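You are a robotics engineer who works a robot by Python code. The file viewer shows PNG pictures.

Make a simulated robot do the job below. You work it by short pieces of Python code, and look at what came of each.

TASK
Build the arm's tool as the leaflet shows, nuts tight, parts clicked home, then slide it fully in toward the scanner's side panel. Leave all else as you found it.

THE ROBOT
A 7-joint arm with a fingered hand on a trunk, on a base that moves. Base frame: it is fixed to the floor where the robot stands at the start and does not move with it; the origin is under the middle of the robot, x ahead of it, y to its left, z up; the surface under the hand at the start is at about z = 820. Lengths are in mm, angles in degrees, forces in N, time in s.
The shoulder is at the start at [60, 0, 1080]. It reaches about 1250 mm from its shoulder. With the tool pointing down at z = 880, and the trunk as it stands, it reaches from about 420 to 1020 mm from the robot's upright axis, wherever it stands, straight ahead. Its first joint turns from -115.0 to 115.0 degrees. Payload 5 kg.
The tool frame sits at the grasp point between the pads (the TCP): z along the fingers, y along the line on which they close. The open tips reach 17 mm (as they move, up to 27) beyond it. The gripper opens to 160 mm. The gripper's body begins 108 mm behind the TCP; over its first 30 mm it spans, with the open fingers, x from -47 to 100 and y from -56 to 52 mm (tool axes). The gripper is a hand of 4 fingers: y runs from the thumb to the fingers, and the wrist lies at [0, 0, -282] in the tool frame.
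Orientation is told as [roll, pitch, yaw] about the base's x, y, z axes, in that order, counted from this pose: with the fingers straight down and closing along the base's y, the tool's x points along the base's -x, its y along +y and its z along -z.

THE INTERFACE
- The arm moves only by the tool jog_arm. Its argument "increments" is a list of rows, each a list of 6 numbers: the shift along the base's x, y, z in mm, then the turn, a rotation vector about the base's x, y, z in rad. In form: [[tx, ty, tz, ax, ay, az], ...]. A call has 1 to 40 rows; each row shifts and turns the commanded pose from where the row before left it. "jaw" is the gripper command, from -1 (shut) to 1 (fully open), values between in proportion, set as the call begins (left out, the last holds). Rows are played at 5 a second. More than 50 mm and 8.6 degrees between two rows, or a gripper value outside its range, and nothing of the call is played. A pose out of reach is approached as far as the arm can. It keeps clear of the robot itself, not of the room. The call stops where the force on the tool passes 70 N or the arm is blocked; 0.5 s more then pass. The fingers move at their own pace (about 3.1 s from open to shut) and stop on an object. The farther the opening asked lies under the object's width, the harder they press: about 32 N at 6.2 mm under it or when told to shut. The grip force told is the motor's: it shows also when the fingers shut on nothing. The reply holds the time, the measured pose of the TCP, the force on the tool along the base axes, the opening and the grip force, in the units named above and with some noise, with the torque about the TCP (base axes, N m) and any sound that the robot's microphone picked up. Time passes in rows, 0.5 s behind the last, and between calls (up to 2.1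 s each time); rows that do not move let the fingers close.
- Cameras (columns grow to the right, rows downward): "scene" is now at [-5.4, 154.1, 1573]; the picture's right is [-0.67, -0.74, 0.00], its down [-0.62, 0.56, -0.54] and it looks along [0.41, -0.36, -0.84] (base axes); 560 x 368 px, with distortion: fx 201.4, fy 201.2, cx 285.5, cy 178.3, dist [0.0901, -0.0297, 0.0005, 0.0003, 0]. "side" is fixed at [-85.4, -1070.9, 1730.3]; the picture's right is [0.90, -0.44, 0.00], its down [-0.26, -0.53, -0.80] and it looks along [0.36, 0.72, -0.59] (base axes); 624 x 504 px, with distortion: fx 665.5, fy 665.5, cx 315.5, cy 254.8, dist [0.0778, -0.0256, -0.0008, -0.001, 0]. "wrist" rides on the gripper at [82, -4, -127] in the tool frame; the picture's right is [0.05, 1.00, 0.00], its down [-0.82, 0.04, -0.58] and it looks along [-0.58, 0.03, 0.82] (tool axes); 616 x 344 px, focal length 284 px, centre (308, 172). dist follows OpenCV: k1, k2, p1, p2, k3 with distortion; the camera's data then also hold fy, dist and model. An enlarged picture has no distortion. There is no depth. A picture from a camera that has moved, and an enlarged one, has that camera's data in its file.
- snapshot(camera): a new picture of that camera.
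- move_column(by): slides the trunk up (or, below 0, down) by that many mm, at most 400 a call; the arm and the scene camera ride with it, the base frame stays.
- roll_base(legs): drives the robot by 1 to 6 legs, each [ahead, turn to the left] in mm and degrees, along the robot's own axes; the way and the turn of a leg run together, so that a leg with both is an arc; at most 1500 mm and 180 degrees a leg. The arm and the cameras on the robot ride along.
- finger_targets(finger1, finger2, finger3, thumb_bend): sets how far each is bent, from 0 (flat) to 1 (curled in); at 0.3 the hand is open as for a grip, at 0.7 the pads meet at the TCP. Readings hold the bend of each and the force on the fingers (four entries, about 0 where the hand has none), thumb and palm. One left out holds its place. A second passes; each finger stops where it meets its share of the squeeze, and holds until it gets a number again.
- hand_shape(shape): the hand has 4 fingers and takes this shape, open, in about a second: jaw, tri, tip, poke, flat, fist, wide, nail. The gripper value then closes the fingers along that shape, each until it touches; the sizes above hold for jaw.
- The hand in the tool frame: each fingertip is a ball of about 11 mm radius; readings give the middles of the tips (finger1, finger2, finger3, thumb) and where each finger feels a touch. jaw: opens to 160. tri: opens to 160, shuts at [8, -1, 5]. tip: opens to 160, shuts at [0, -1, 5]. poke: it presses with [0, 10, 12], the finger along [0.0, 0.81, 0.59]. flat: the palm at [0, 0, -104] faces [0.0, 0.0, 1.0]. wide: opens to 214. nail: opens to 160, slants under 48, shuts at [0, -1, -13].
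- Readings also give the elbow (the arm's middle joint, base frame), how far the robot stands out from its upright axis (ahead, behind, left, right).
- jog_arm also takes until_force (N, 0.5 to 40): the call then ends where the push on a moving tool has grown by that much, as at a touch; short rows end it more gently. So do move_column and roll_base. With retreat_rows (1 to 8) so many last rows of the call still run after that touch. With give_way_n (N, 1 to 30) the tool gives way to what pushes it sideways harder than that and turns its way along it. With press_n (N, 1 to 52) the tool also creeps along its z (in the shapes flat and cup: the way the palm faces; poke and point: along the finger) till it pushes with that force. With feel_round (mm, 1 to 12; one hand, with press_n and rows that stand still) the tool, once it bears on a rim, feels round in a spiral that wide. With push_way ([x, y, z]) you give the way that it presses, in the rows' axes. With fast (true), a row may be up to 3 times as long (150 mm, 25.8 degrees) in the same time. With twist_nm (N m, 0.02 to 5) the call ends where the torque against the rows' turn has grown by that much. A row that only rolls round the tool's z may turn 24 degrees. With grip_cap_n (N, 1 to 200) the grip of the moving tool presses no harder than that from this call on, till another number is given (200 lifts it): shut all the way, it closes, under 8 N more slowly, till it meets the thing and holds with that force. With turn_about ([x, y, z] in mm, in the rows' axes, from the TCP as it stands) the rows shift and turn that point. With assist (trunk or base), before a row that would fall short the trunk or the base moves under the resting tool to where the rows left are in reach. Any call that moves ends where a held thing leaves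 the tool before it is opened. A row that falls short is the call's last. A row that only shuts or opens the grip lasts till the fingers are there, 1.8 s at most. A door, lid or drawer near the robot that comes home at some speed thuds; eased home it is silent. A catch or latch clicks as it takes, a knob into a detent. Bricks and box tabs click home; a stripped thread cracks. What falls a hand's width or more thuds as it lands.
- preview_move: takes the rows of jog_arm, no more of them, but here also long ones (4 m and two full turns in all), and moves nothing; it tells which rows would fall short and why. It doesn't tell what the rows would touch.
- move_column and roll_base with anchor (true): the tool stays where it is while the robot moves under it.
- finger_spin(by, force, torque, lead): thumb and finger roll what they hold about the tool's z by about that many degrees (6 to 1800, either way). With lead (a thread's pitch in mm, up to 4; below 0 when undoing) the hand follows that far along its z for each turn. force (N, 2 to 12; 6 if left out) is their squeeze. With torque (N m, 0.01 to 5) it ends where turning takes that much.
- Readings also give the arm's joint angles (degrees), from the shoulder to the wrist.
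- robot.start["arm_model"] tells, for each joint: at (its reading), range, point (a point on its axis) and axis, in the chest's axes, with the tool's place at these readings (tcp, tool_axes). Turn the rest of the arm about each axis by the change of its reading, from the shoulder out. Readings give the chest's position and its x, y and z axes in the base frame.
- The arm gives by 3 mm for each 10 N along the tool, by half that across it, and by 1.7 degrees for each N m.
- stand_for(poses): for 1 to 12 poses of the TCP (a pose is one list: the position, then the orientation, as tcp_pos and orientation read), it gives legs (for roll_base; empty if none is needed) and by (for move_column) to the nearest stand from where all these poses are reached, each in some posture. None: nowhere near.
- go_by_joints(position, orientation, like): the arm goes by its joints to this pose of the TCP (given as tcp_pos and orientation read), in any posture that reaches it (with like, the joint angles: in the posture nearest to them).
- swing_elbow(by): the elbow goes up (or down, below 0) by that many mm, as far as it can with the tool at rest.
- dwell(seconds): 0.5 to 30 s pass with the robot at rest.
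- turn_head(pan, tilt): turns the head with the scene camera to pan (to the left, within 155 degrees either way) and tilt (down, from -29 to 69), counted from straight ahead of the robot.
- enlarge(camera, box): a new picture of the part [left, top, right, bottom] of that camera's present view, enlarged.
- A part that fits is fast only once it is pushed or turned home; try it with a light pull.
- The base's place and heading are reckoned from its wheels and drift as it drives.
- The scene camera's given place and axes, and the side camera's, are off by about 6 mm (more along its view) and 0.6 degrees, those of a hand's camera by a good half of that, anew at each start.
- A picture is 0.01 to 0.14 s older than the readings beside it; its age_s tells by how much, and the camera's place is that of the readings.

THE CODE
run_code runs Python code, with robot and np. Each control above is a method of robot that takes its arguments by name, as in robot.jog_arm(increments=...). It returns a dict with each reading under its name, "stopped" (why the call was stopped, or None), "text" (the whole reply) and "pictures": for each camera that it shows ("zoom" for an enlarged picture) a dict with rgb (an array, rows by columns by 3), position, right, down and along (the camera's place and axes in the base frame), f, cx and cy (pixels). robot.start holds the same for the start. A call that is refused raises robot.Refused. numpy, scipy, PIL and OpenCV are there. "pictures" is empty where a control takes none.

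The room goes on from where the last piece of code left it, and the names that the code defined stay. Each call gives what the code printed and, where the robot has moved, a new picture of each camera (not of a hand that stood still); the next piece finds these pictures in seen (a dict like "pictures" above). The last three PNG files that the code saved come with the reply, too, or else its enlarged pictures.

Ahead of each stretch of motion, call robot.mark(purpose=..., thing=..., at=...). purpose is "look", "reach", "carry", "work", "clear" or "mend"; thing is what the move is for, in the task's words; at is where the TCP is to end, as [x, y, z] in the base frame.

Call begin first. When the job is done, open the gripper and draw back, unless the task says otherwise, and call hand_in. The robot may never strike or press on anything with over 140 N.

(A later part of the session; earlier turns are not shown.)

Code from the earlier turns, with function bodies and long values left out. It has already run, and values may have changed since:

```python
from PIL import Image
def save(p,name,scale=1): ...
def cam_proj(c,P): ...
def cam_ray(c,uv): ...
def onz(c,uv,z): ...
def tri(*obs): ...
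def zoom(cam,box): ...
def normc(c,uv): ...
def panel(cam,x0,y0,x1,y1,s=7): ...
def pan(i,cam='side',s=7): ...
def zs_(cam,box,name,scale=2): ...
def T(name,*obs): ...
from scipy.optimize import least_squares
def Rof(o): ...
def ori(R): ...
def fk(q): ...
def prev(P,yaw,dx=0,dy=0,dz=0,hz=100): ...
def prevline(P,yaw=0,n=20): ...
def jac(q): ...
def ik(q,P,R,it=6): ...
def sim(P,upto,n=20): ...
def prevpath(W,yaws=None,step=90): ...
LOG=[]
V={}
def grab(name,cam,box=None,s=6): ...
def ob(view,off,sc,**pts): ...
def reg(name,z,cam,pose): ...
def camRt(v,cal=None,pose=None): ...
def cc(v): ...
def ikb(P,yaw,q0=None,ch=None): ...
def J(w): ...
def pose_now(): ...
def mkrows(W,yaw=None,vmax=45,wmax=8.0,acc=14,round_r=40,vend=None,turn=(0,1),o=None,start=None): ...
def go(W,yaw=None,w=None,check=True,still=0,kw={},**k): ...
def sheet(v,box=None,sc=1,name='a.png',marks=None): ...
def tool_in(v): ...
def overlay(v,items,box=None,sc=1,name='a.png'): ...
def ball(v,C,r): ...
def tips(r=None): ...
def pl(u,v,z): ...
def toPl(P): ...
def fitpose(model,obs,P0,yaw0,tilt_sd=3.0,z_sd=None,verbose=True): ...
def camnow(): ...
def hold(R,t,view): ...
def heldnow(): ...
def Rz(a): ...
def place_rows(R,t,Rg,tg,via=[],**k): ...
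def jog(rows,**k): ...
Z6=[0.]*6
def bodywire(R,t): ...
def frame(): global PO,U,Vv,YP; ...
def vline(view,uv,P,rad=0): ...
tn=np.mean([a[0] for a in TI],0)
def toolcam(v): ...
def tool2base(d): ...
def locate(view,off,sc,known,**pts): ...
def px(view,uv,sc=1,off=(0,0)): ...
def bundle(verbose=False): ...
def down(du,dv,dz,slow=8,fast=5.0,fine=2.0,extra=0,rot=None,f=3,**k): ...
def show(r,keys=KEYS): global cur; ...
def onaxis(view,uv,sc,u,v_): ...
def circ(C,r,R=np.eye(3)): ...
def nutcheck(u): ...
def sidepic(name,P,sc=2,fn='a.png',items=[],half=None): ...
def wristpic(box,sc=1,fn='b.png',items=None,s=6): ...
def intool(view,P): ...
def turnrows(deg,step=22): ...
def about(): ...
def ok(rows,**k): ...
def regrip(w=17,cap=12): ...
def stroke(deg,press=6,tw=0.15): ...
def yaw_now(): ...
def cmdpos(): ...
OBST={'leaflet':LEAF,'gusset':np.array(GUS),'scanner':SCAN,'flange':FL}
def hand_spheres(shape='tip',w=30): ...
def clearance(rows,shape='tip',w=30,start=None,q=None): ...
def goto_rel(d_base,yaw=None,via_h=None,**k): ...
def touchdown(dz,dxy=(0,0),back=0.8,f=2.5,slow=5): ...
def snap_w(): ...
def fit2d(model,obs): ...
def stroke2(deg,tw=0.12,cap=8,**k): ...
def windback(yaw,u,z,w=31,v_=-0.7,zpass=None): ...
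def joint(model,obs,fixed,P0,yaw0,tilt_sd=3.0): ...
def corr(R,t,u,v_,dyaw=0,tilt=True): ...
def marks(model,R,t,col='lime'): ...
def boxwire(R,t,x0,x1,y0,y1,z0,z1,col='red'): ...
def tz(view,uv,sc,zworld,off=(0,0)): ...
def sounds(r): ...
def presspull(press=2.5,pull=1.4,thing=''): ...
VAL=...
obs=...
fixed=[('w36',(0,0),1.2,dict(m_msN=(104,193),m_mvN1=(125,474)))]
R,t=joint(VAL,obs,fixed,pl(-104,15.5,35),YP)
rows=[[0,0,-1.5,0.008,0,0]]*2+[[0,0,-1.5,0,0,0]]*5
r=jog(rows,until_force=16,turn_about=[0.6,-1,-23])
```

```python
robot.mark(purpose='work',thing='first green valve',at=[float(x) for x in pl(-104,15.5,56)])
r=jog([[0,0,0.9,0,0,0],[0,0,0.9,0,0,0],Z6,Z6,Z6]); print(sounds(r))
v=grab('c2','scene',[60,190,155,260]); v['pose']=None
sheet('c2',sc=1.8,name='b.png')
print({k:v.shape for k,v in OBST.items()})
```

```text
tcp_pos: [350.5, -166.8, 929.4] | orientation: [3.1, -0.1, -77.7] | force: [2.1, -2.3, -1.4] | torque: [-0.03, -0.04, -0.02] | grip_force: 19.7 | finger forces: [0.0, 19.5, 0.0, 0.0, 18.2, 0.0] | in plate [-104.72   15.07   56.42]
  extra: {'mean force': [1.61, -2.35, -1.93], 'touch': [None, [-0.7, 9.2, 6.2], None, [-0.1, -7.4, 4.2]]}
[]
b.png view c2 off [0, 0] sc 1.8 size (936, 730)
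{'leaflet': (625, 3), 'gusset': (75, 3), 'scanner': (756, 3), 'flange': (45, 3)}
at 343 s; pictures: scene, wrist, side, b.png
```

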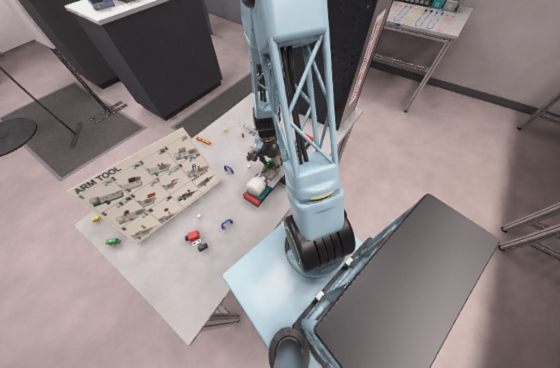

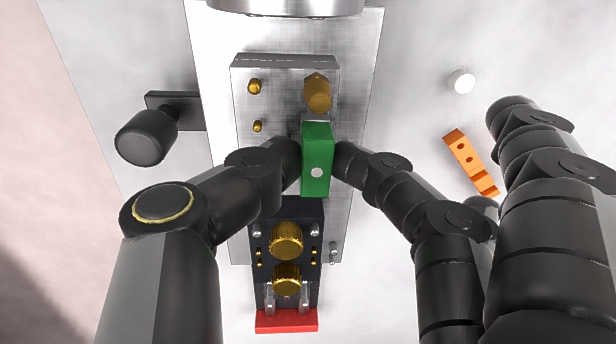

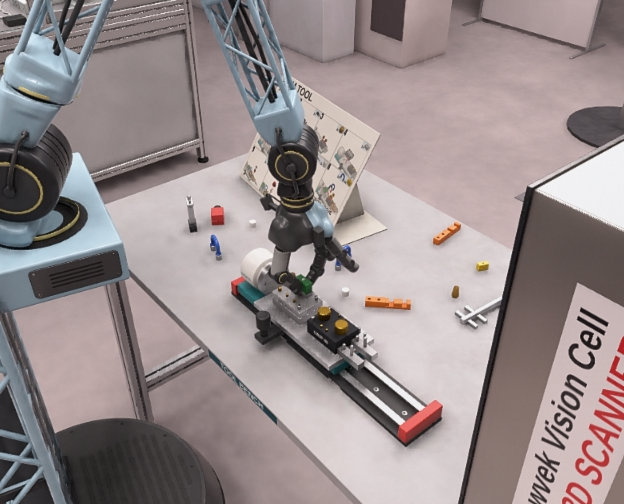

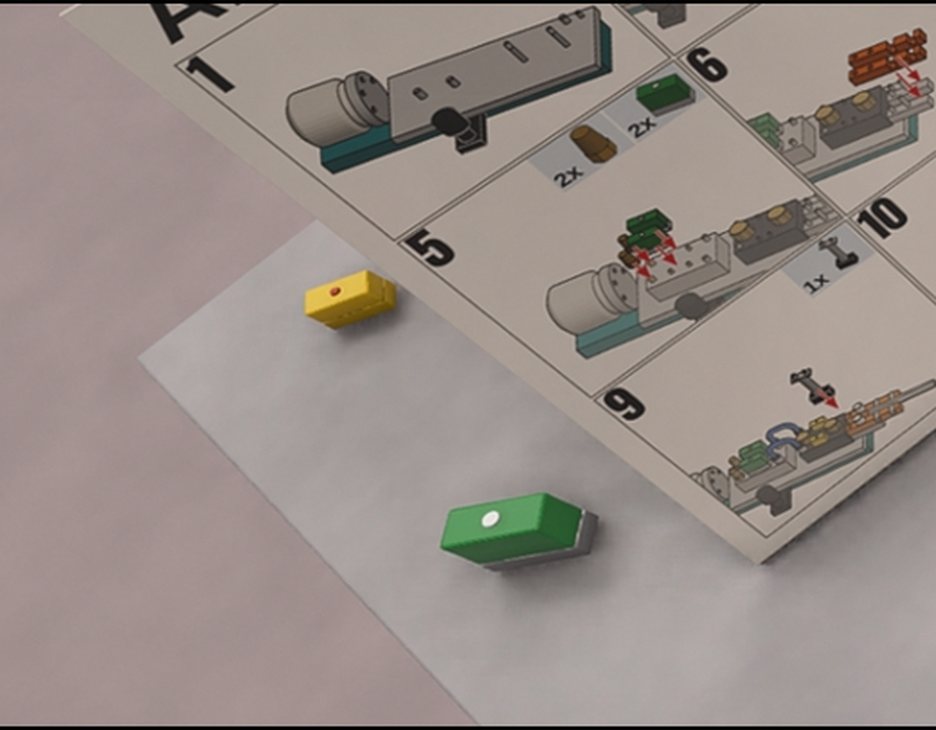

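```python
TZ=821.3
for k,uv,z in [('t1',(449,506),30),('t2',(545,492),30),('t3',(538,535),30),('t4',(440,548),30),('led',(490,519),31),('b2',(599,513),0),('b3',(591,555),0),('b4',(494,571),0),
               ('y1',(305,290),18),('y2',(367,269),18),('y3',(369,293),18),('y4',(307,314),18),('yled',(335,292),18),('yb3',(396,305),0),('yb4',(336,330),0),
               ('leafBL',(761,564),1),('tc',(138,357),0),('te',(478,724),0),('te2',(315,220),0)]:
    print(k,onz(*px('c2',uv,1.8),TZ+z).round(1))
print(tri(px('c2',(538,535),1.8),px('c2',(538,535),1.8)) if 0 else '')
print(V['c2']['position'], [ (k,V[k]['cam'],V[k]['position'].round(0).tolist()) for k in V if V[k]['cam']=='scene'])
print(OBST['leaflet'].min(0),OBST['leaflet'].max(0),OBST['gusset'].min(0),OBST['gusset'].max(0))
```

```text
t1 [541.3 520.6 851.3]
t2 [521.9 490.9 851.3]
t3 [506.2 498.7 851.3]
t4 [526.5 528.5 851.3]
led [524.5 510.  852.3]
b2 [521.7 489.3 821.3]
b3 [506.5 497.7 821.3]
b4 [525.9 528.6 821.3]
y1 [687.4 540.5 839.3]
y2 [680.  518.3 839.3]
y3 [668.  521.1 839.3]
y4 [675.4 543.1 839.3]
yled [678.  531.5 839.3]
yb3 [671.3 521.8 821.3]
yb4 [676.5 544.2 821.3]
leafBL [456.7 448.4 822.3]
tc [719.5 609.5 821.3]
te [469.4 552.6 821.3]
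te2 [736.8 535.5 821.3]

[-136.2  153.9 1690.7] [('c1', 'scene', [-138.0, 154.0, 1573.0]), ('B1', 'scene', [-5.0, 154.0, 1573.0]), ('B2', 'scene', [-5.0, 154.0, 1573.0]), ('B3', 'scene', [-5.0, 154.0, 1573.0]), ('c2', 'scene', [-136.0, 154.0, 1691.0])]
[457.46  33.16 822.07] [ 640.32  459.73 1087.2 ] [585.85 130.26 823.  ] [ 666.43  334.23 1033.47]
at 343 s; pictures: none, as the robot has not moved
```

```python
V2=np.array([524,509.6,TZ]); yv2=-33.7
for p in (0,-8,-12,-16):
    Rg=Rof([0,p,yv2]); tg=V2+[0,0,23]-Rg@np.array([0,-1.2,4.5]); ax=-Rg[:,2]
    W=[np.array(cur['tcp_pos'])+[0,0,90],[340,250,1010],tg+ax*120+[-30,15,0],tg+ax*55,tg]
    rows=mkrows(W,yv2,o=[0,p],turn=(0.08,0.7)); print(p,len(rows),tg.round(1)); clearance(rows,w=52)
```

```text
0 24 [524.7 510.6 848.8]
clear {('hand', 'leaflet'): (-5, 22), ('hand', 'gusset'): (112, 13), ('hand', 'flange'): (56, 0), ('arm', 'leaflet'): (71, 23)} q end [-34.  57.  10.  81. -13.  44.  -7.]
-8 24 [524.1 510.9 848.8]
clear {('hand', 'leaflet'): (-3, 22), ('hand', 'gusset'): (116, 13), ('hand', 'flange'): (56, 0), ('arm', 'leaflet'): (101, 23)} q end [-38.  56.   8.  83. -22.  42.   3.]
-12 24 [523.9 511.1 848.7]
clear {('hand', 'leaflet'): (-2, 22), ('hand', 'gusset'): (119, 13), ('hand', 'flange'): (56, 0), ('arm', 'leaflet'): (117, 23)} q end [-41.  56.   6.  84. -26.  41.   8.]
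-16 24 [523.6 511.3 848.6]
clear {('hand', 'leaflet'): (-1, 23), ('hand', 'flange'): (56, 0)} q end [-43.  56.   5.  84. -31.  41.  13.]
at 343 s; pictures: none, as the robot has not moved
```

```python
n=wristpic([100,120,320,344],sc=0.7,fn='b.png',s=6)
sidepic('s9',pl(-104,-25,100),sc=2,fn='a.png')
im=robot.start['pictures']['wrist']['rgb']; Image.fromarray(im).resize((1232,688),Image.LANCZOS).save('c.png')
print(robot.start['gripper_width'],robot.start['fingertips'],robot.start['bend'])
print([(l['gripper_width'],l['bend'][3],l['fingertips'][3]) for l in LOG[-30:]])
```

```text
b.png view w37 off [0, 0] sc 0.7 size (923, 940)
a.png view s9 off [0, 0] sc 2 size (1246, 1006)
160.3 [[30.4, 90.3, 7.2], [0.4, 90.4, 6.6], [-30.3, 90.5, 6.8], [0.4, -91.6, 3.8]] [0.3, 0.3, 0.3, 0.3]
[(97.0, 0.46, [0.3, -62.1, 4.7]), (158.2, 0.31, [-0.1, -89.2, 4.3]), (79.3, 0.5, [0.1, -52.5, 4.1]), (51.9, 0.57, [0.4, -39.5, 3.3]), (51.9, 0.57, [0.4, -39.5, 3.3]), (51.9, 0.57, [0.4, -39.5, 3.3]), (52.4, 0.57, [-0.5, -38.3, 3.5]), (52.4, 0.57, [-0.5, -38.3, 3.5]), (53.5, 0.56, [-0.5, -39.1, 3.0]), (53.0, 0.56, [-0.4, -38.8, 4.3]), (52.7, 0.56, [-0.4, -38.8, 4.3]), (52.7, 0.56, [-0.4, -38.8, 4.3]), (52.9, 0.56, [-0.4, -38.8, 4.3]), (52.5, 0.56, [-0.4, -38.8, 4.3]), (63.6, 0.54, [0.1, -45.4, 4.5]), (63.1, 0.54, [0.1, -45.4, 4.5]), (158.4, 0.32, [0.4, -89.2, 5.0]), (25.1, 0.63, [0.0, -26.1, 4.6]), (8.9, 0.67, [0.0, -15.5, 3.2]), (8.9, 0.67, [0.0, -15.5, 3.2]), (9.4, 0.67, [0.0, -15.5, 3.2]), (9.5, 0.67, [0.0, -15.5, 3.2]), (23.6, 0.65, [0.3, -24.2, 4.5]), (23.5, 0.65, [0.3, -24.2, 4.5]), (31.1, 0.63, [-0.4, -28.0, 5.0]), (12.5, 0.67, [0.3, -18.1, 3.7]), (12.2, 0.67, [-0.3, -17.1, 2.9]), (12.3, 0.67, [-0.3, -17.1, 2.9]), (12.6, 0.67, [-0.3, -17.1, 2.9]), (12.5, 0.67, [-0.3, -17.1, 2.9])]
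at 343 s; pictures: b.png, a.png, c.png
```

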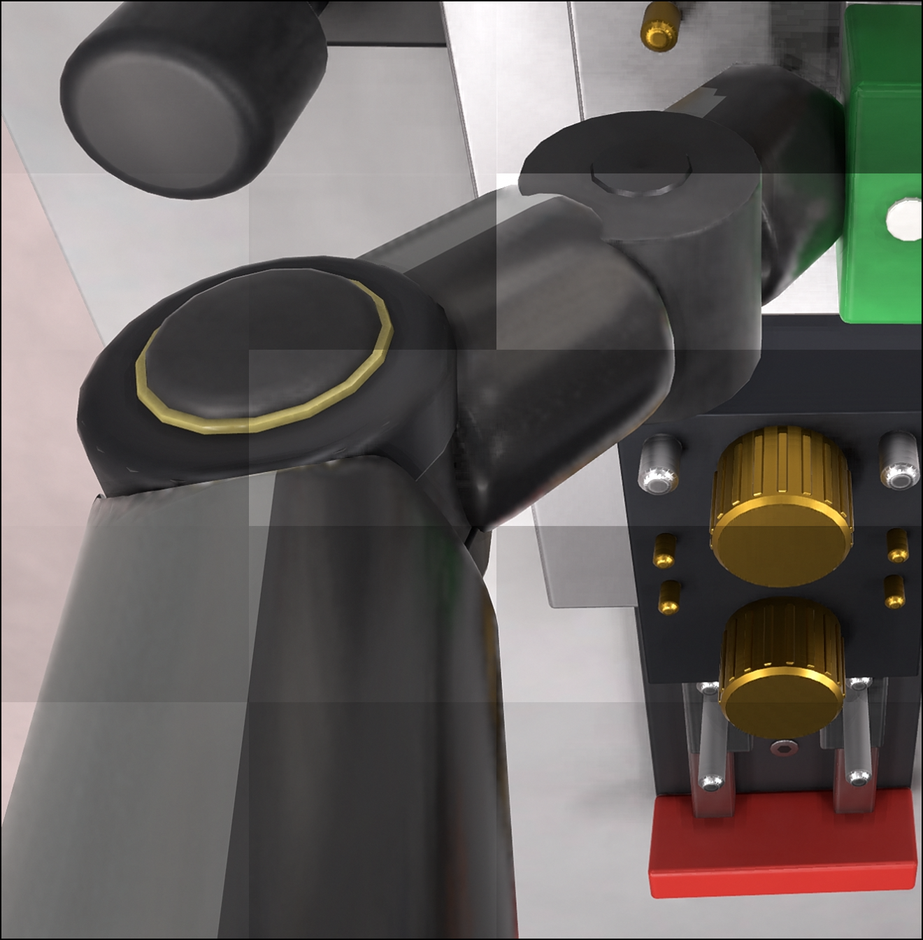

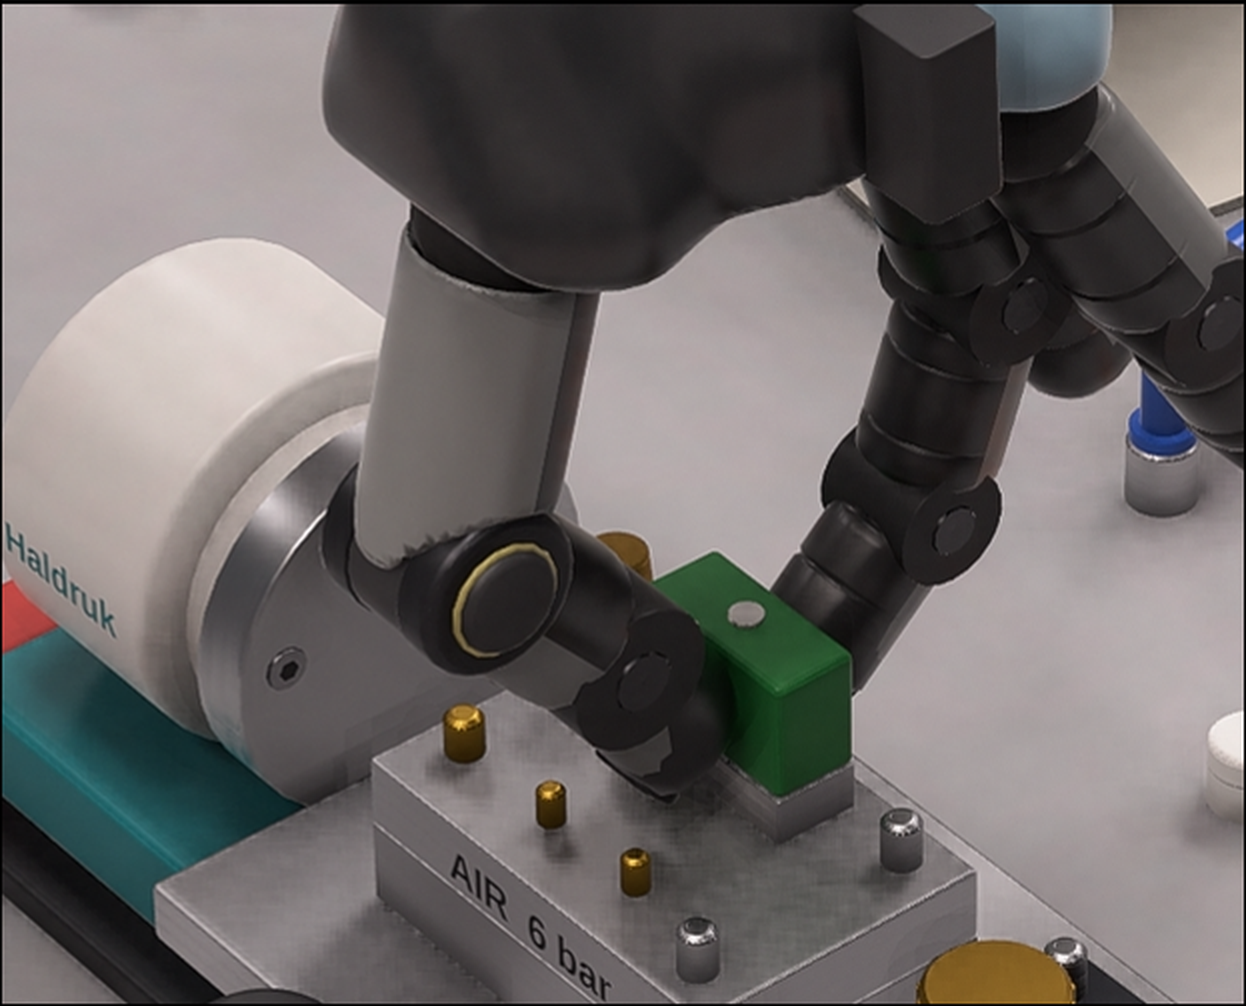

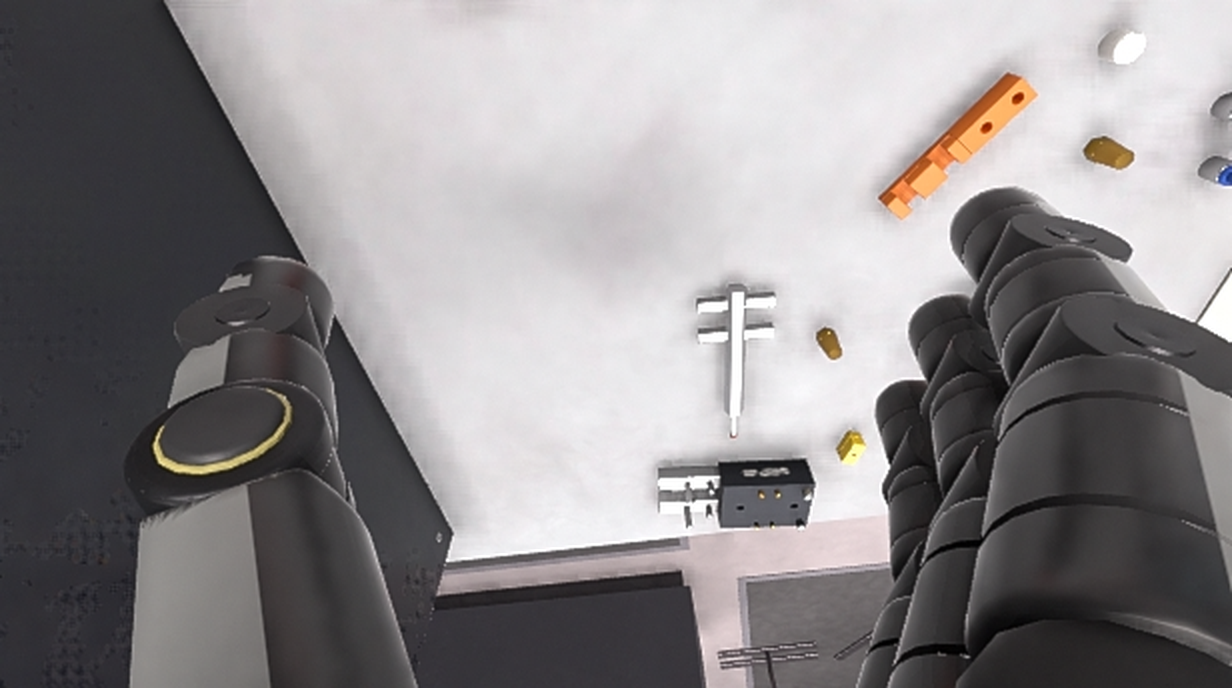

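```python
Rt=Rof(cur['orientation']); pt=np.array(cur['tcp_pos'])
def disc(wuv,suv):
    o,d=cam_ray(toolcam('w37'),(wuv[0]/.7,wuv[1]/.7)); o2,d2=cam_ray(*px('s9',suv,2)); o2=Rt.T@(o2-pt); d2=Rt.T@d2
    for a in (10,12.5,15,17.5,20):
        print(a,(o+d*(a-o[0])/d[0]).round(1),(o2+d2*(-a-o2[0])/d2[0]).round(1))
disc((265,345),(508,600)); disc((641,170),(646,680))
c=toolcam('w37'); c.update(f=284,cx=308,cy=172)
for nm,uv,a in (('PIP',(222,428),19),('PIPout',(125,465),15),('DIP',(241,311),13),('DIPout',(175,325),13)):
    o,d=cam_ray(c,(uv[0]/2,uv[1]/2)); print('open',nm,(o+d*(a-o[0])/d[0]).round(1))
for nm,uv,a in (('PIPout',(78,420),15),('DIPout',(520,185),13),('prox',(0,820),5)):
    o,d=cam_ray(toolcam('w37'),(uv[0]/.7,uv[1]/.7)); print('now',nm,(o+d*(a-o[0])/d[0]).round(1))
```

```text
10 [ 10.  -57.9 -45.5] [-10. -51. -45.]
12.5 [ 12.5 -56.2 -48.2] [-12.5 -52.7 -47.6]
15 [ 15.  -54.5 -50.9] [-15.  -54.4 -50.1]
17.5 [ 17.5 -52.8 -53.6] [-17.5 -56.1 -52.6]
20 [ 20.  -51.1 -56.3] [-20.  -57.7 -55.1]
10 [ 10.  -29.4 -14.6] [-10.  -26.4 -14.5]
12.5 [ 12.5 -28.7 -18.4] [-12.5 -28.1 -17.2]
15 [ 15.  -28.  -22.1] [-15.  -29.9 -19.8]
17.5 [ 17.5 -27.2 -25.9] [-17.5 -31.6 -22.4]
20 [ 20.  -26.5 -29.7] [-20.  -33.4 -25. ]
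open PIP [ 19.  -65.1 -61.6]
open PIPout [ 15.  -78.3 -66.1]
open DIP [ 13.  -86.  -19.9]
open DIPout [ 13.  -96.2 -26.3]
now PIPout [ 15.  -64.8 -60.1]
now DIPout [ 13.  -40.4 -22.9]
now prox [  5.  -59.4 -85.6]
at 343 s; pictures: none, as the robot has not moved
```

```python
def thumb_pts(w):
    ty=-(w/2+12.5); a=(-ty-17)/75
    D=np.array([0,-28.5-56.5*a-3*np.sin(np.pi*a),-18.5-1.5*a]); P=np.array([0,-54.5-14*a-5*np.sin(np.pi*a),-50.5-6.5*a-4*np.sin(np.pi*a)]); T=np.array([0,ty,3.5]); B=np.array([0,-42,-108])
    S=[(T+(D-T)*s,13) for s in (0,.5)]+[(D+(P-D)*s,13) for s in (.25,.5,.75)]+[(P+(B-P)*s,16) for s in (.2,.4,.6,.8,1)]
    for C,hw,rr in ((D,13,12.5),(P,15,13.5)):
        S+=[(C+[x,(rr-3)*np.cos(th),(rr-3)*np.sin(th)],3.5) for x in (-hw+3,0,hw-3) for th in np.linspace(0,2*np.pi,10,endpoint=False)]
    return S
def hand_spheres(shape='tip',w=30):
    h=w/2
    S=[((0,0,-140),58),((0,0,-190),50),((0,0,-235),50),((0,0,-282),62),((98,-4,-140),28),((65,-4,-150),15),((-55,0,-175),25),
       ((0,h+11,5),12),((0,h+30,-20),14),((0,h*.6+45,-55),15),((0,50,-95),16)]+thumb_pts(w)
    for x in (-30,30):
        if shape=='jaw': S+=[((x,h+11,5),12),((x,h+30,-20),14),((x,h*.6+45,-55),15),((x,50,-95),16)]
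        else: S+=[((x,124,-14),13),((x,96,5),12),((x,108,-45),16),((x,80,-75),16),((x,50,-100),16)]
    return np.array([s[0] for s in S],float),np.array([s[1] for s in S],float)
e0,e1=np.array([457,448.4,822.]),np.array([604,460,1087.]); ew=np.array([41,-415,0])/417.
edge=np.array([e0+(e1-e0)*a+ew*b+[c,0,-c*.55] for a in np.linspace(0,1,80) for b in (0,6,14,25,40) for c in (0,3)])
OBST['leaflet']=np.r_[OBST['leaflet'][:625],edge]
for p in (0,-10,-15,-20,-25):
  for w in (46,52):
    Rg=Rof([0,p,yv2]); tg=V2+[0,0,23]-Rg@np.array([0,-1.2,4.5])
    C,rad=hand_spheres('tip',w); X=C@Rg.T+tg; d=(np.linalg.norm(X[:,None]-edge[None],axis=2)-rad[:,None]).min(1)
    print(p,w,'min %.1f'%d.min(),C[d.argmin()].round(0),'lowest %.1f'%(X[:,2]-rad-TZ).min())
```

```text
0 46 min -2.1 [ -55.    0. -175.] lowest 10.5
0 52 min -2.1 [ -55.    0. -175.] lowest 10.5
-10 46 min 2.8 [-12. -65. -45.] lowest 5.3
-10 52 min 3.2 [-12. -66. -46.] lowest 5.3
-15 46 min 7.1 [-12. -65. -45.] lowest 2.8
-15 52 min 7.4 [-12. -66. -46.] lowest 2.8
-20 46 min 11.0 [-12. -65. -45.] lowest 0.3
-20 52 min 10.1 [-10. -57. -19.] lowest 0.3
-25 46 min 13.0 [-10. -54. -19.] lowest -2.1
-25 52 min 10.7 [-10. -57. -19.] lowest -2.1
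at 343 s; pictures: none, as the robot has not moved
```

```python
pv2=-18; Rg=Rof([0,pv2,yv2]); tg=V2+[0,0,24]-Rg@np.array([0,-1.2,4.5]); ax=-Rg[:,2]
W=[np.array(cur['tcp_pos'])+[0,0,90],[330,230,1020],tg+ax*140+[-45,10,0],tg+ax*48]
rows=mkrows(W,yv2,o=[0,pv2],turn=(0.08,0.7)); print(len(rows)); c=clearance(rows,w=50); print(robot.preview_move(increments=rows)['text'][:200])
if c>12:
    robot.mark(purpose='clear',thing='first green valve',at=[float(x) for x in cur['tcp_pos']])
    jog([Z6],jaw=J(28))
    robot.mark(purpose='reach',thing='second green valve',at=[float(x) for x in tg])
    go(W,yv2,w=50,o=[0,pv2],turn=(0.08,0.7))
```

```text
24
clear {('hand', 'leaflet'): (23, 23), ('hand', 'flange'): (57, 0)} q end [-44.  52.   7.  86. -33.  45.  16.]
every row is in reach
fingertips at the last pose, as now bent (base frame): [[541.0, 615.0, 881.0], [521.0, 533.0, 890.0], [592.0, 590.0, 903.0], [502.0, 506.0, 892.0]]
tcp_pos: [348.3, -165.1, 929.4] | orientation: [3.0, -0.3, -77.8] | force: [-0.2, -0.1, -0.2] | torque: [-0.02, -0.02, 0.0] | grip_force: 0.0 | finger forces: [0.0, 0.0, 0.1, 0.0, 0.0, 0.0] | in plate [-106.87   13.31   56.42]
  extra: {'mean force': [0.86, -1.02, -0.24]}
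tcp_pos: [513.5, 519.8, 893.0] | orientation: [0.0, -18.0, -33.9] | force: [-0.5, -0.1, -0.4] | torque: [-0.04, 0.02, 0.04] | grip_force: 0.0 | finger forces: [0.0, 0.1, 0.1, 0.0, 0.0, 0.0] | in plate [-736.87  328.71   20.02]
at 350 s; pictures: scene, wrist, side
```

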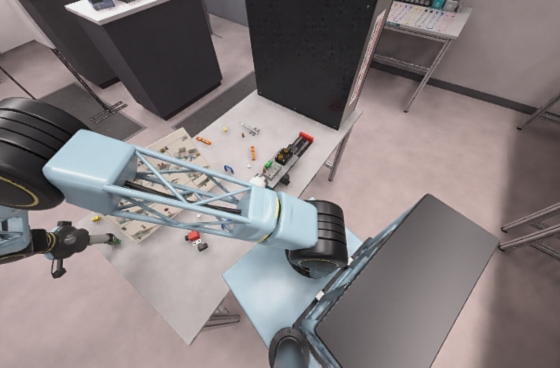

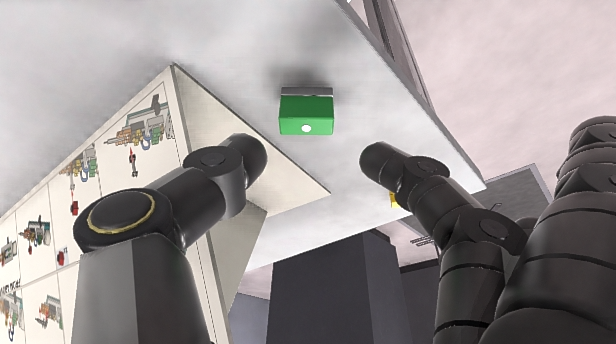

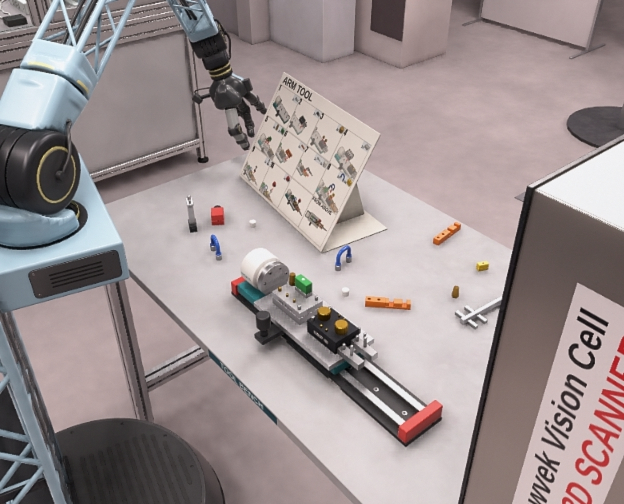

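```python
n=wristpic([160,50,360,170],sc=1,fn='b.png')
sidepic('s9',pl(-104,10,40),sc=3,half=(170,140))
```

```text
b.png view w38 off [0, 0] sc 1 size (1200, 720)
a.png view s9 off [101, 128] sc 3 size (1020, 840)
at 350 s; pictures: b.png, a.png
```

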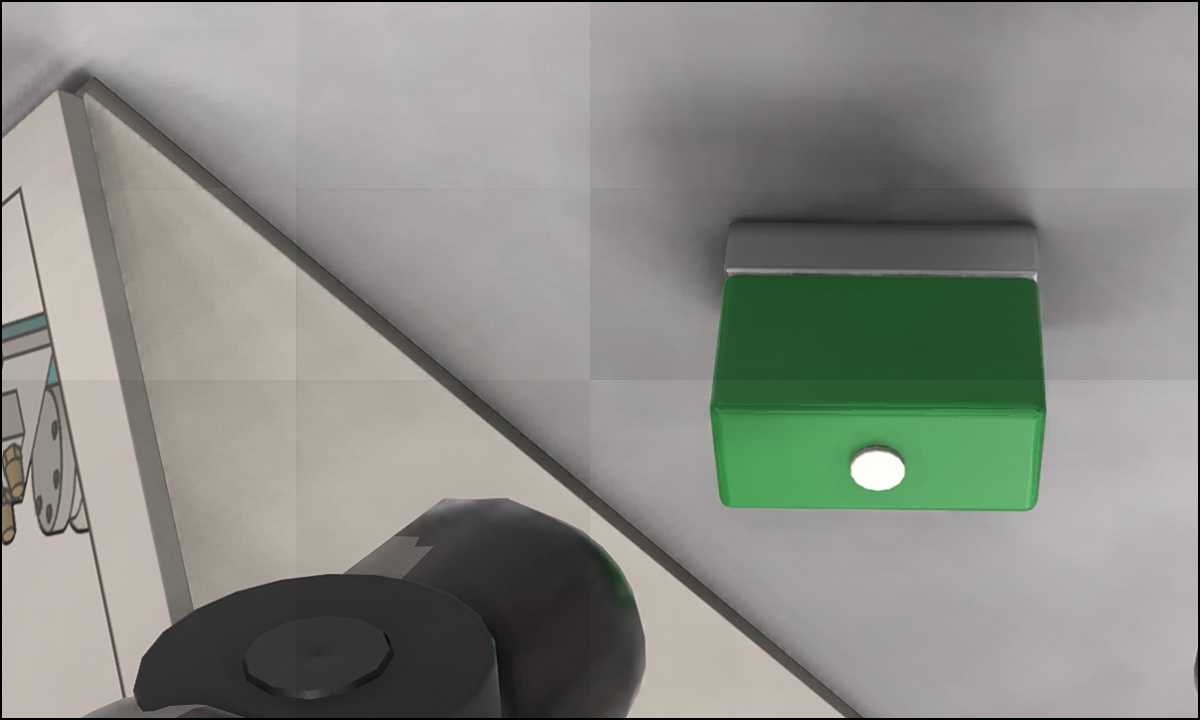

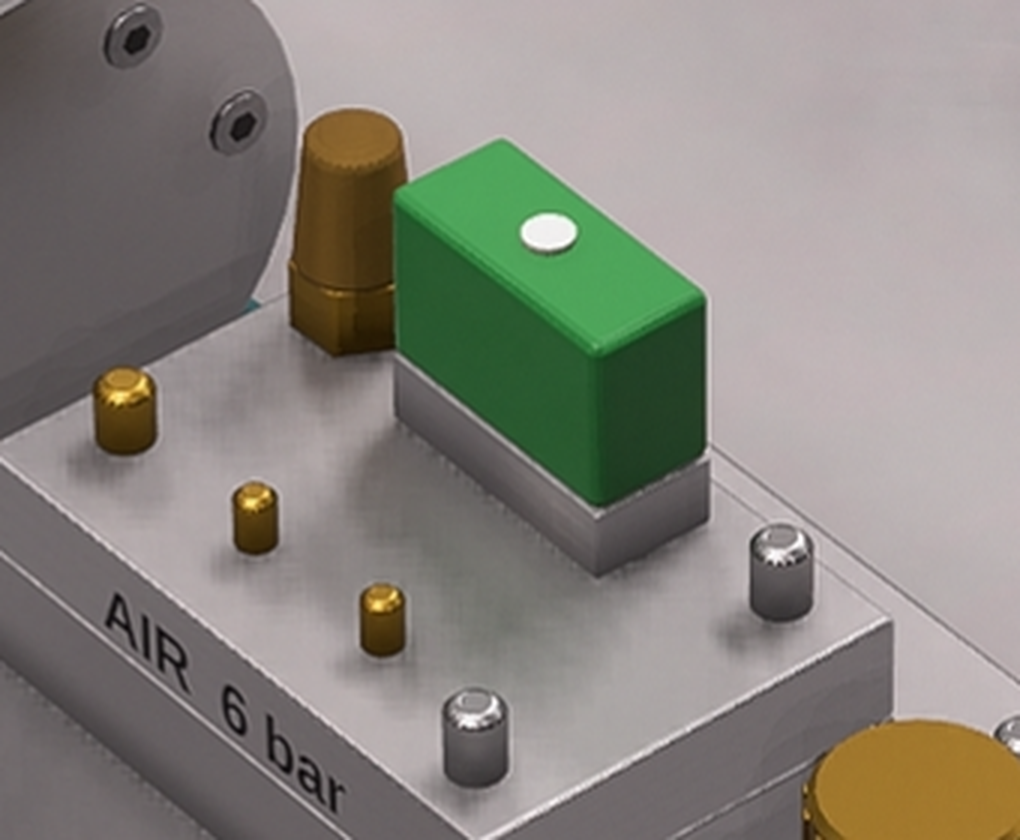

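```python
def upright(view,sc,model,pts,P0,yaw0,zsd=1.0,off=(0,0)):
    """pose of an upright part on the table from one wrist view"""
    c=cc(view); M=np.array([model[k] for k in pts],float); uv=np.array([(off[0]+p[0]/sc,off[1]+p[1]/sc) for p in pts.values()])
    def res(x): return np.r_[(cam_proj(c,M@Rz(x[3]).T+x[:3])-uv).ravel()/2,(x[2]-TZ)/zsd]
    s=least_squares(res,np.r_[P0,yaw0]); print('pose',s.x.round(2),'res',(s.fun[:-1]*2).round(0).tolist()); return s.x
VAL2={'led':(0,0,31.8),'b1':(-18,8,0),'b2':(18,8,0),'t1':(-18,8,30.3),'t2':(18,8,30.3),'t3':(-18,-8,30.3),'t4':(18,-8,30.3)}
x=upright('w38',1,VAL2,dict(led=(878,469),b1=(729,220),b2=(1037,223),t1=(710,406),t2=(1047,409),t3=(721,509),t4=(1038,512)),V2,56)
print(onz(*px('w38',(58,92)),TZ+1), V['w38']['position']-Rof(V['w38']['ori'])@tn, cur['tcp_pos'])
```

```text
pose [522.73 507.96 821.85  59.18] res [1.0, -0.0, -1.0, 4.0, 1.0, 3.0, -2.0, -3.0, 2.0, -3.0, -1.0, -0.0, 0.0, -0.0]
[455.51 443.69 822.3 ] [513.55 518.65 893.92] [513.5, 519.8, 893.0]
at 350 s; pictures: none, as the robot has not moved
```

```python
V2=np.array([522.7,508.3,TZ]); yv2=-30.8; Rg=Rof([0,pv2,yv2]); tg=V2+[0,0,24]-Rg@np.array([0,-1.2,4.5])
robot.mark(purpose='reach',thing='second green valve',at=[float(x) for x in tg])
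r=go([tg],yv2,o=[0,pv2],vmax=12,kw=dict(until_force=4))
print(tg); n=wristpic([240,110,380,220],sc=1.2,fn='b.png')
```

```text
tcp_pos: [521.8, 509.6, 851.6] | orientation: [-0.3, -18.0, -30.4] | force: [-0.6, -0.2, 0.6] | torque: [0.03, -0.02, 0.0] | grip_force: 0.0 | finger forces: [0.0, 0.1, 0.1, 0.1, 0.1, 0.0] | in plate [-725.06  334.5   -21.38]
[522.12 510.04 849.58]
b.png view w39 off [0, 0] sc 1.2 size (1008, 792)
at 352 s; pictures: scene, wrist, side, b.png
```

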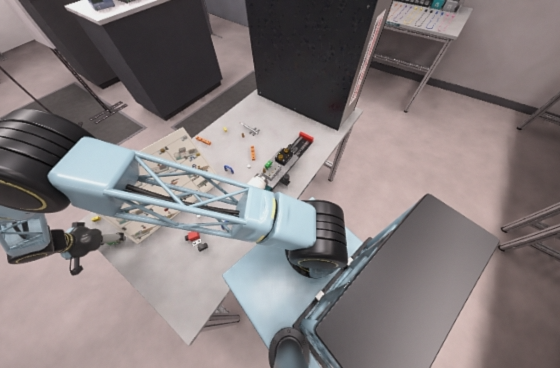

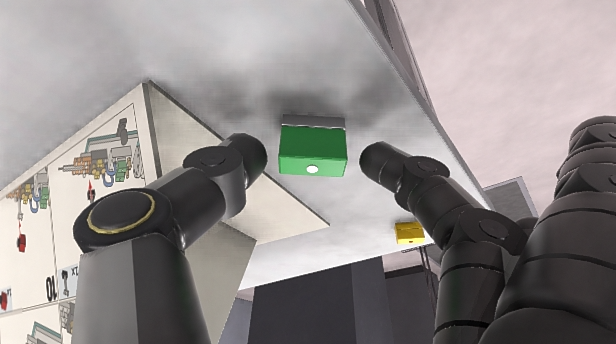

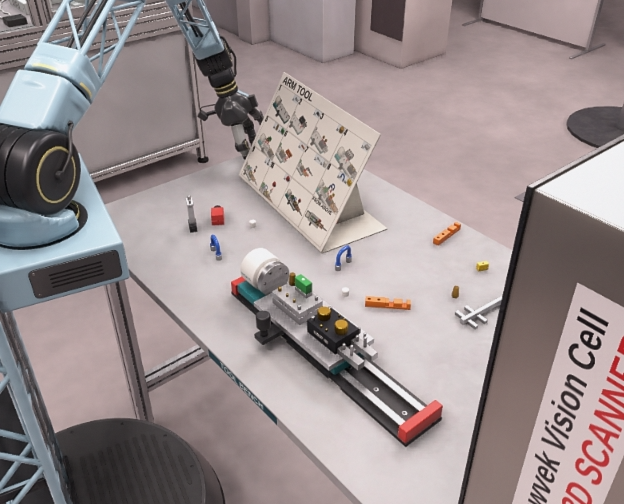

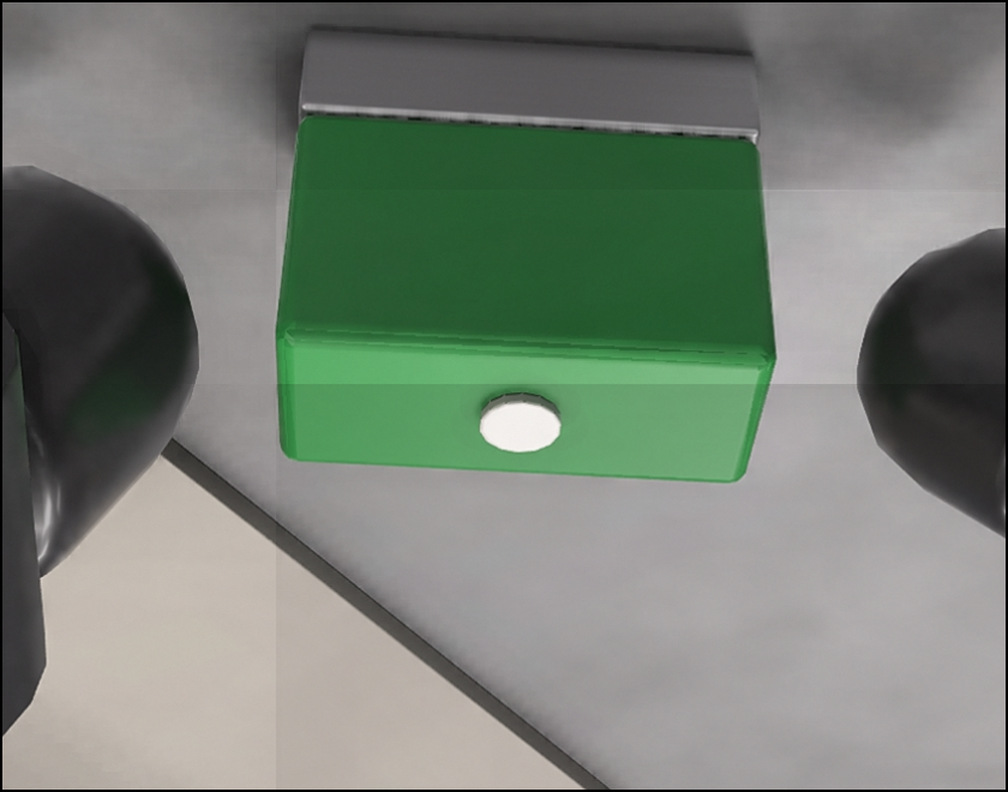

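```python
x=upright('w39',1.2,VAL2,dict(led=(520,426),b1=(307,27),b2=(755,53),t1=(276,335),t2=(777,358),t3=(282,459),t4=(744,484)),V2,56)
print('pinch point of the valve in tool axes',intool('w39',x[:3]+[0,0,24]),'long axis',(intool('w39',x[:3]+Rz(x[3])@[1,0,0])-intool('w39',x[:3])).round(3))
n=wristpic([360,205,460,260],sc=1.5,fn='a.png')
```

```text
pose [523.11 506.98 822.86  59.26] res [0.0, -1.0, -2.0, 6.0, 0.0, 5.0, -2.0, -6.0, 3.0, -4.0, -2.0, 1.0, 1.0, -1.0]
pinch point of the valve in tool axes [ 0.33 -0.59  5.44] long axis [-0.01  1.   -0.  ]
a.png view w40 off [0, 0] sc 1.5 size (900, 493)
at 352 s; pictures: a.png
```

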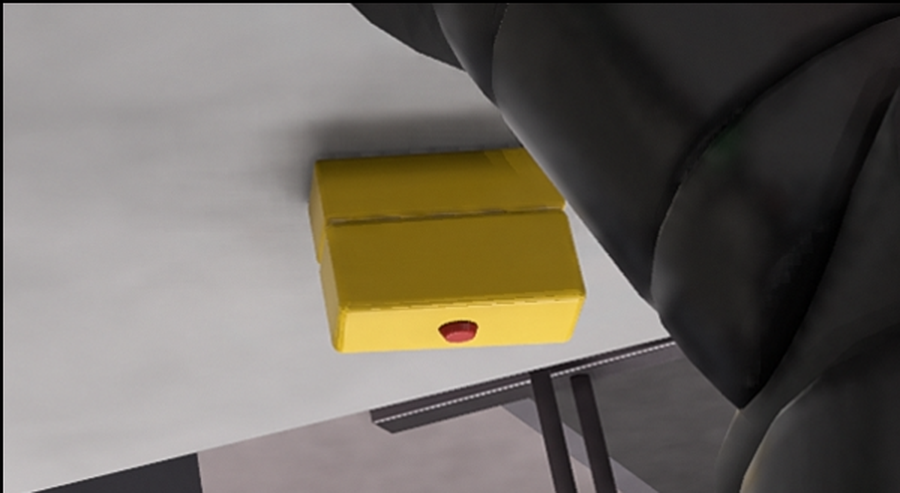

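```python
robot.mark(purpose='reach',thing='second green valve',at=[float(x) for x in cur['tcp_pos']])
r=jog([Z6],jaw=-1,grip_cap_n=20); print(r['gripper_width'],r['fingertips'])
r=show(robot.finger_targets(finger1=0,finger3=0)); print(r['gripper_width'],r['fingertips'])
yp=YP-90; Rp=Rof([0,pv2,yp]); tp=pl(-104,-16.5,31+25)-Rp@np.array([0.3,-1.2,4.5]); p0=np.array(cur['tcp_pos']); ax=-Rof(cur['orientation'])[:,2]
W=[p0+ax*70,p0+ax*150+[-70,0,0],[300,220,1030],tp+[0,0,110],tp+[0,0,22]]
rows=mkrows(W,yp,o=[0,pv2],turn=(0.2,0.88)); print(len(rows)); c=clearance(rows,w=34); print(robot.preview_move(increments=rows)['text'][:200])
```

```text
tcp_pos: [521.9, 509.6, 851.7] | orientation: [-0.2, -18.0, -30.4] | force: [0.2, -1.3, 0.6] | torque: [0.01, -0.01, 0.02] | grip_force: 19.9 | finger forces: [0.0, 12.4, 0.0, 0.1, 12.5, 0.0] | in plate [-725.04  334.6   -21.28]
  extra: {'mean force': [0.07, -0.12, -0.15], 'touch': [None, [-0.2, 16.5, 5.9], None, [0.8, -19.1, 3.8]]}
32.8 [[29.7, 120.0, -10.7], [1.0, 24.5, 5.9], [-29.2, 120.4, -10.9], [0.1, -30.1, 3.8]]
tcp_pos: [521.9, 509.6, 851.7] | orientation: [-0.2, -18.0, -30.4] | force: [-0.5, -0.2, 0.1] | torque: [0.02, 0.0, 0.01] | grip_force: 16.8 | finger forces: [0.0, 17.1, 0.0, 0.0, 17.0, 0.0] | in plate [-725.04  334.6   -21.28]
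  extra: {'mean force': [-0.13, 0.17, 0.06], 'touch': [None, [-0.1, 16.3, 5.7], None, [0.1, -19.2, 2.4]]}
144.2 [[29.9, 125.6, -16.1], [1.0, 24.5, 5.9], [-30.2, 125.8, -16.4], [0.2, -28.6, 3.7]]
28
clear {('hand', 'leaflet'): (12, 0), ('hand', 'gusset'): (114, 10), ('hand', 'flange'): (33, 27)} q end [ -5.  30. -27. 128.   5.  41.  53.]
every row is in reach
fingertips at the last pose, as now bent (base frame): [[382.0, -291.0, 962.0], [324.0, -200.0, 950.0], [326.0, -304.0, 980.0], [314.0, -148.0, 952.0]]
at 355 s; pictures: scene, wrist, side
```

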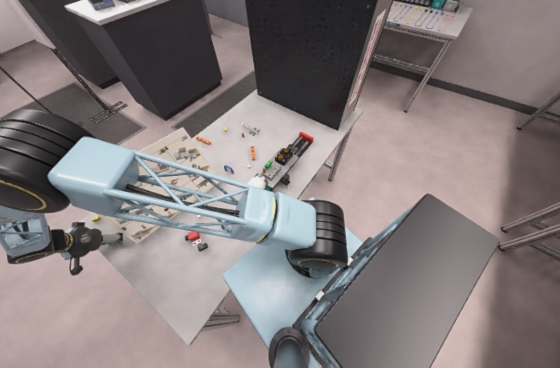

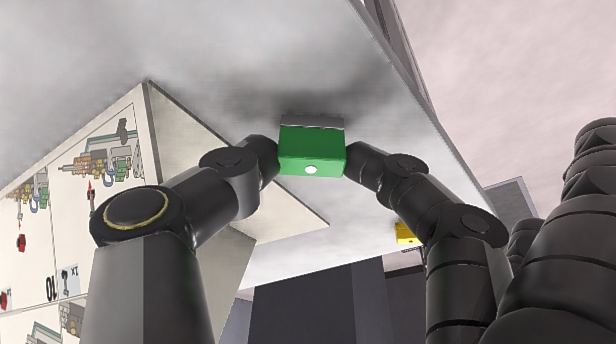

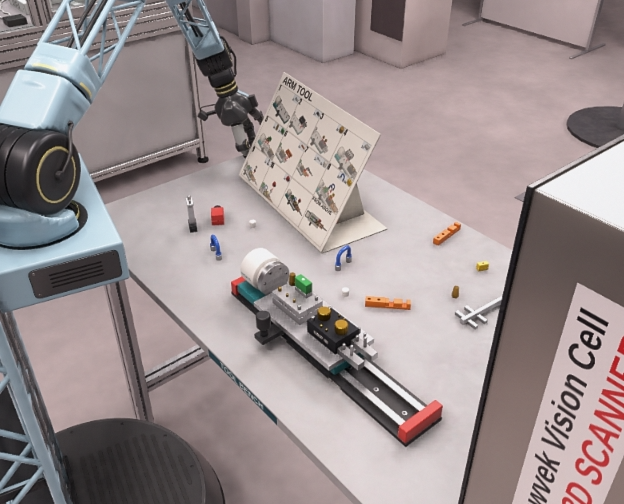

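```python
robot.mark(purpose='carry',thing='second green valve',at=[float(x) for x in tp])
r=go(W,yp,o=[0,pv2],turn=(0.2,0.88))
n=wristpic([240,70,390,200],sc=1.2)
sidepic('s9',pl(-104,-10,50),sc=3,half=(170,140))
```

```text
tcp_pos: [321.5, -174.7, 954.1] | orientation: [0.1, -17.9, -167.2] | force: [0.0, -0.6, -1.0] | torque: [0.02, 0.0, -0.03] | grip_force: 17.3 | finger forces: [0.0, 17.1, 0.0, 0.0, 17.0, 0.0] | in plate [-103.56  -14.96   81.12]
  extra: {'touch': [None, [-0.7, 17.2, 5.9], None, [0.4, -18.5, 2.6]]}
b.png view w41 off [0, 0] sc 1.2 size (1080, 936)
a.png view s9 off [100, 123] sc 3 size (1020, 840)
at 361 s; pictures: scene, wrist, side, b.png, a.png
```

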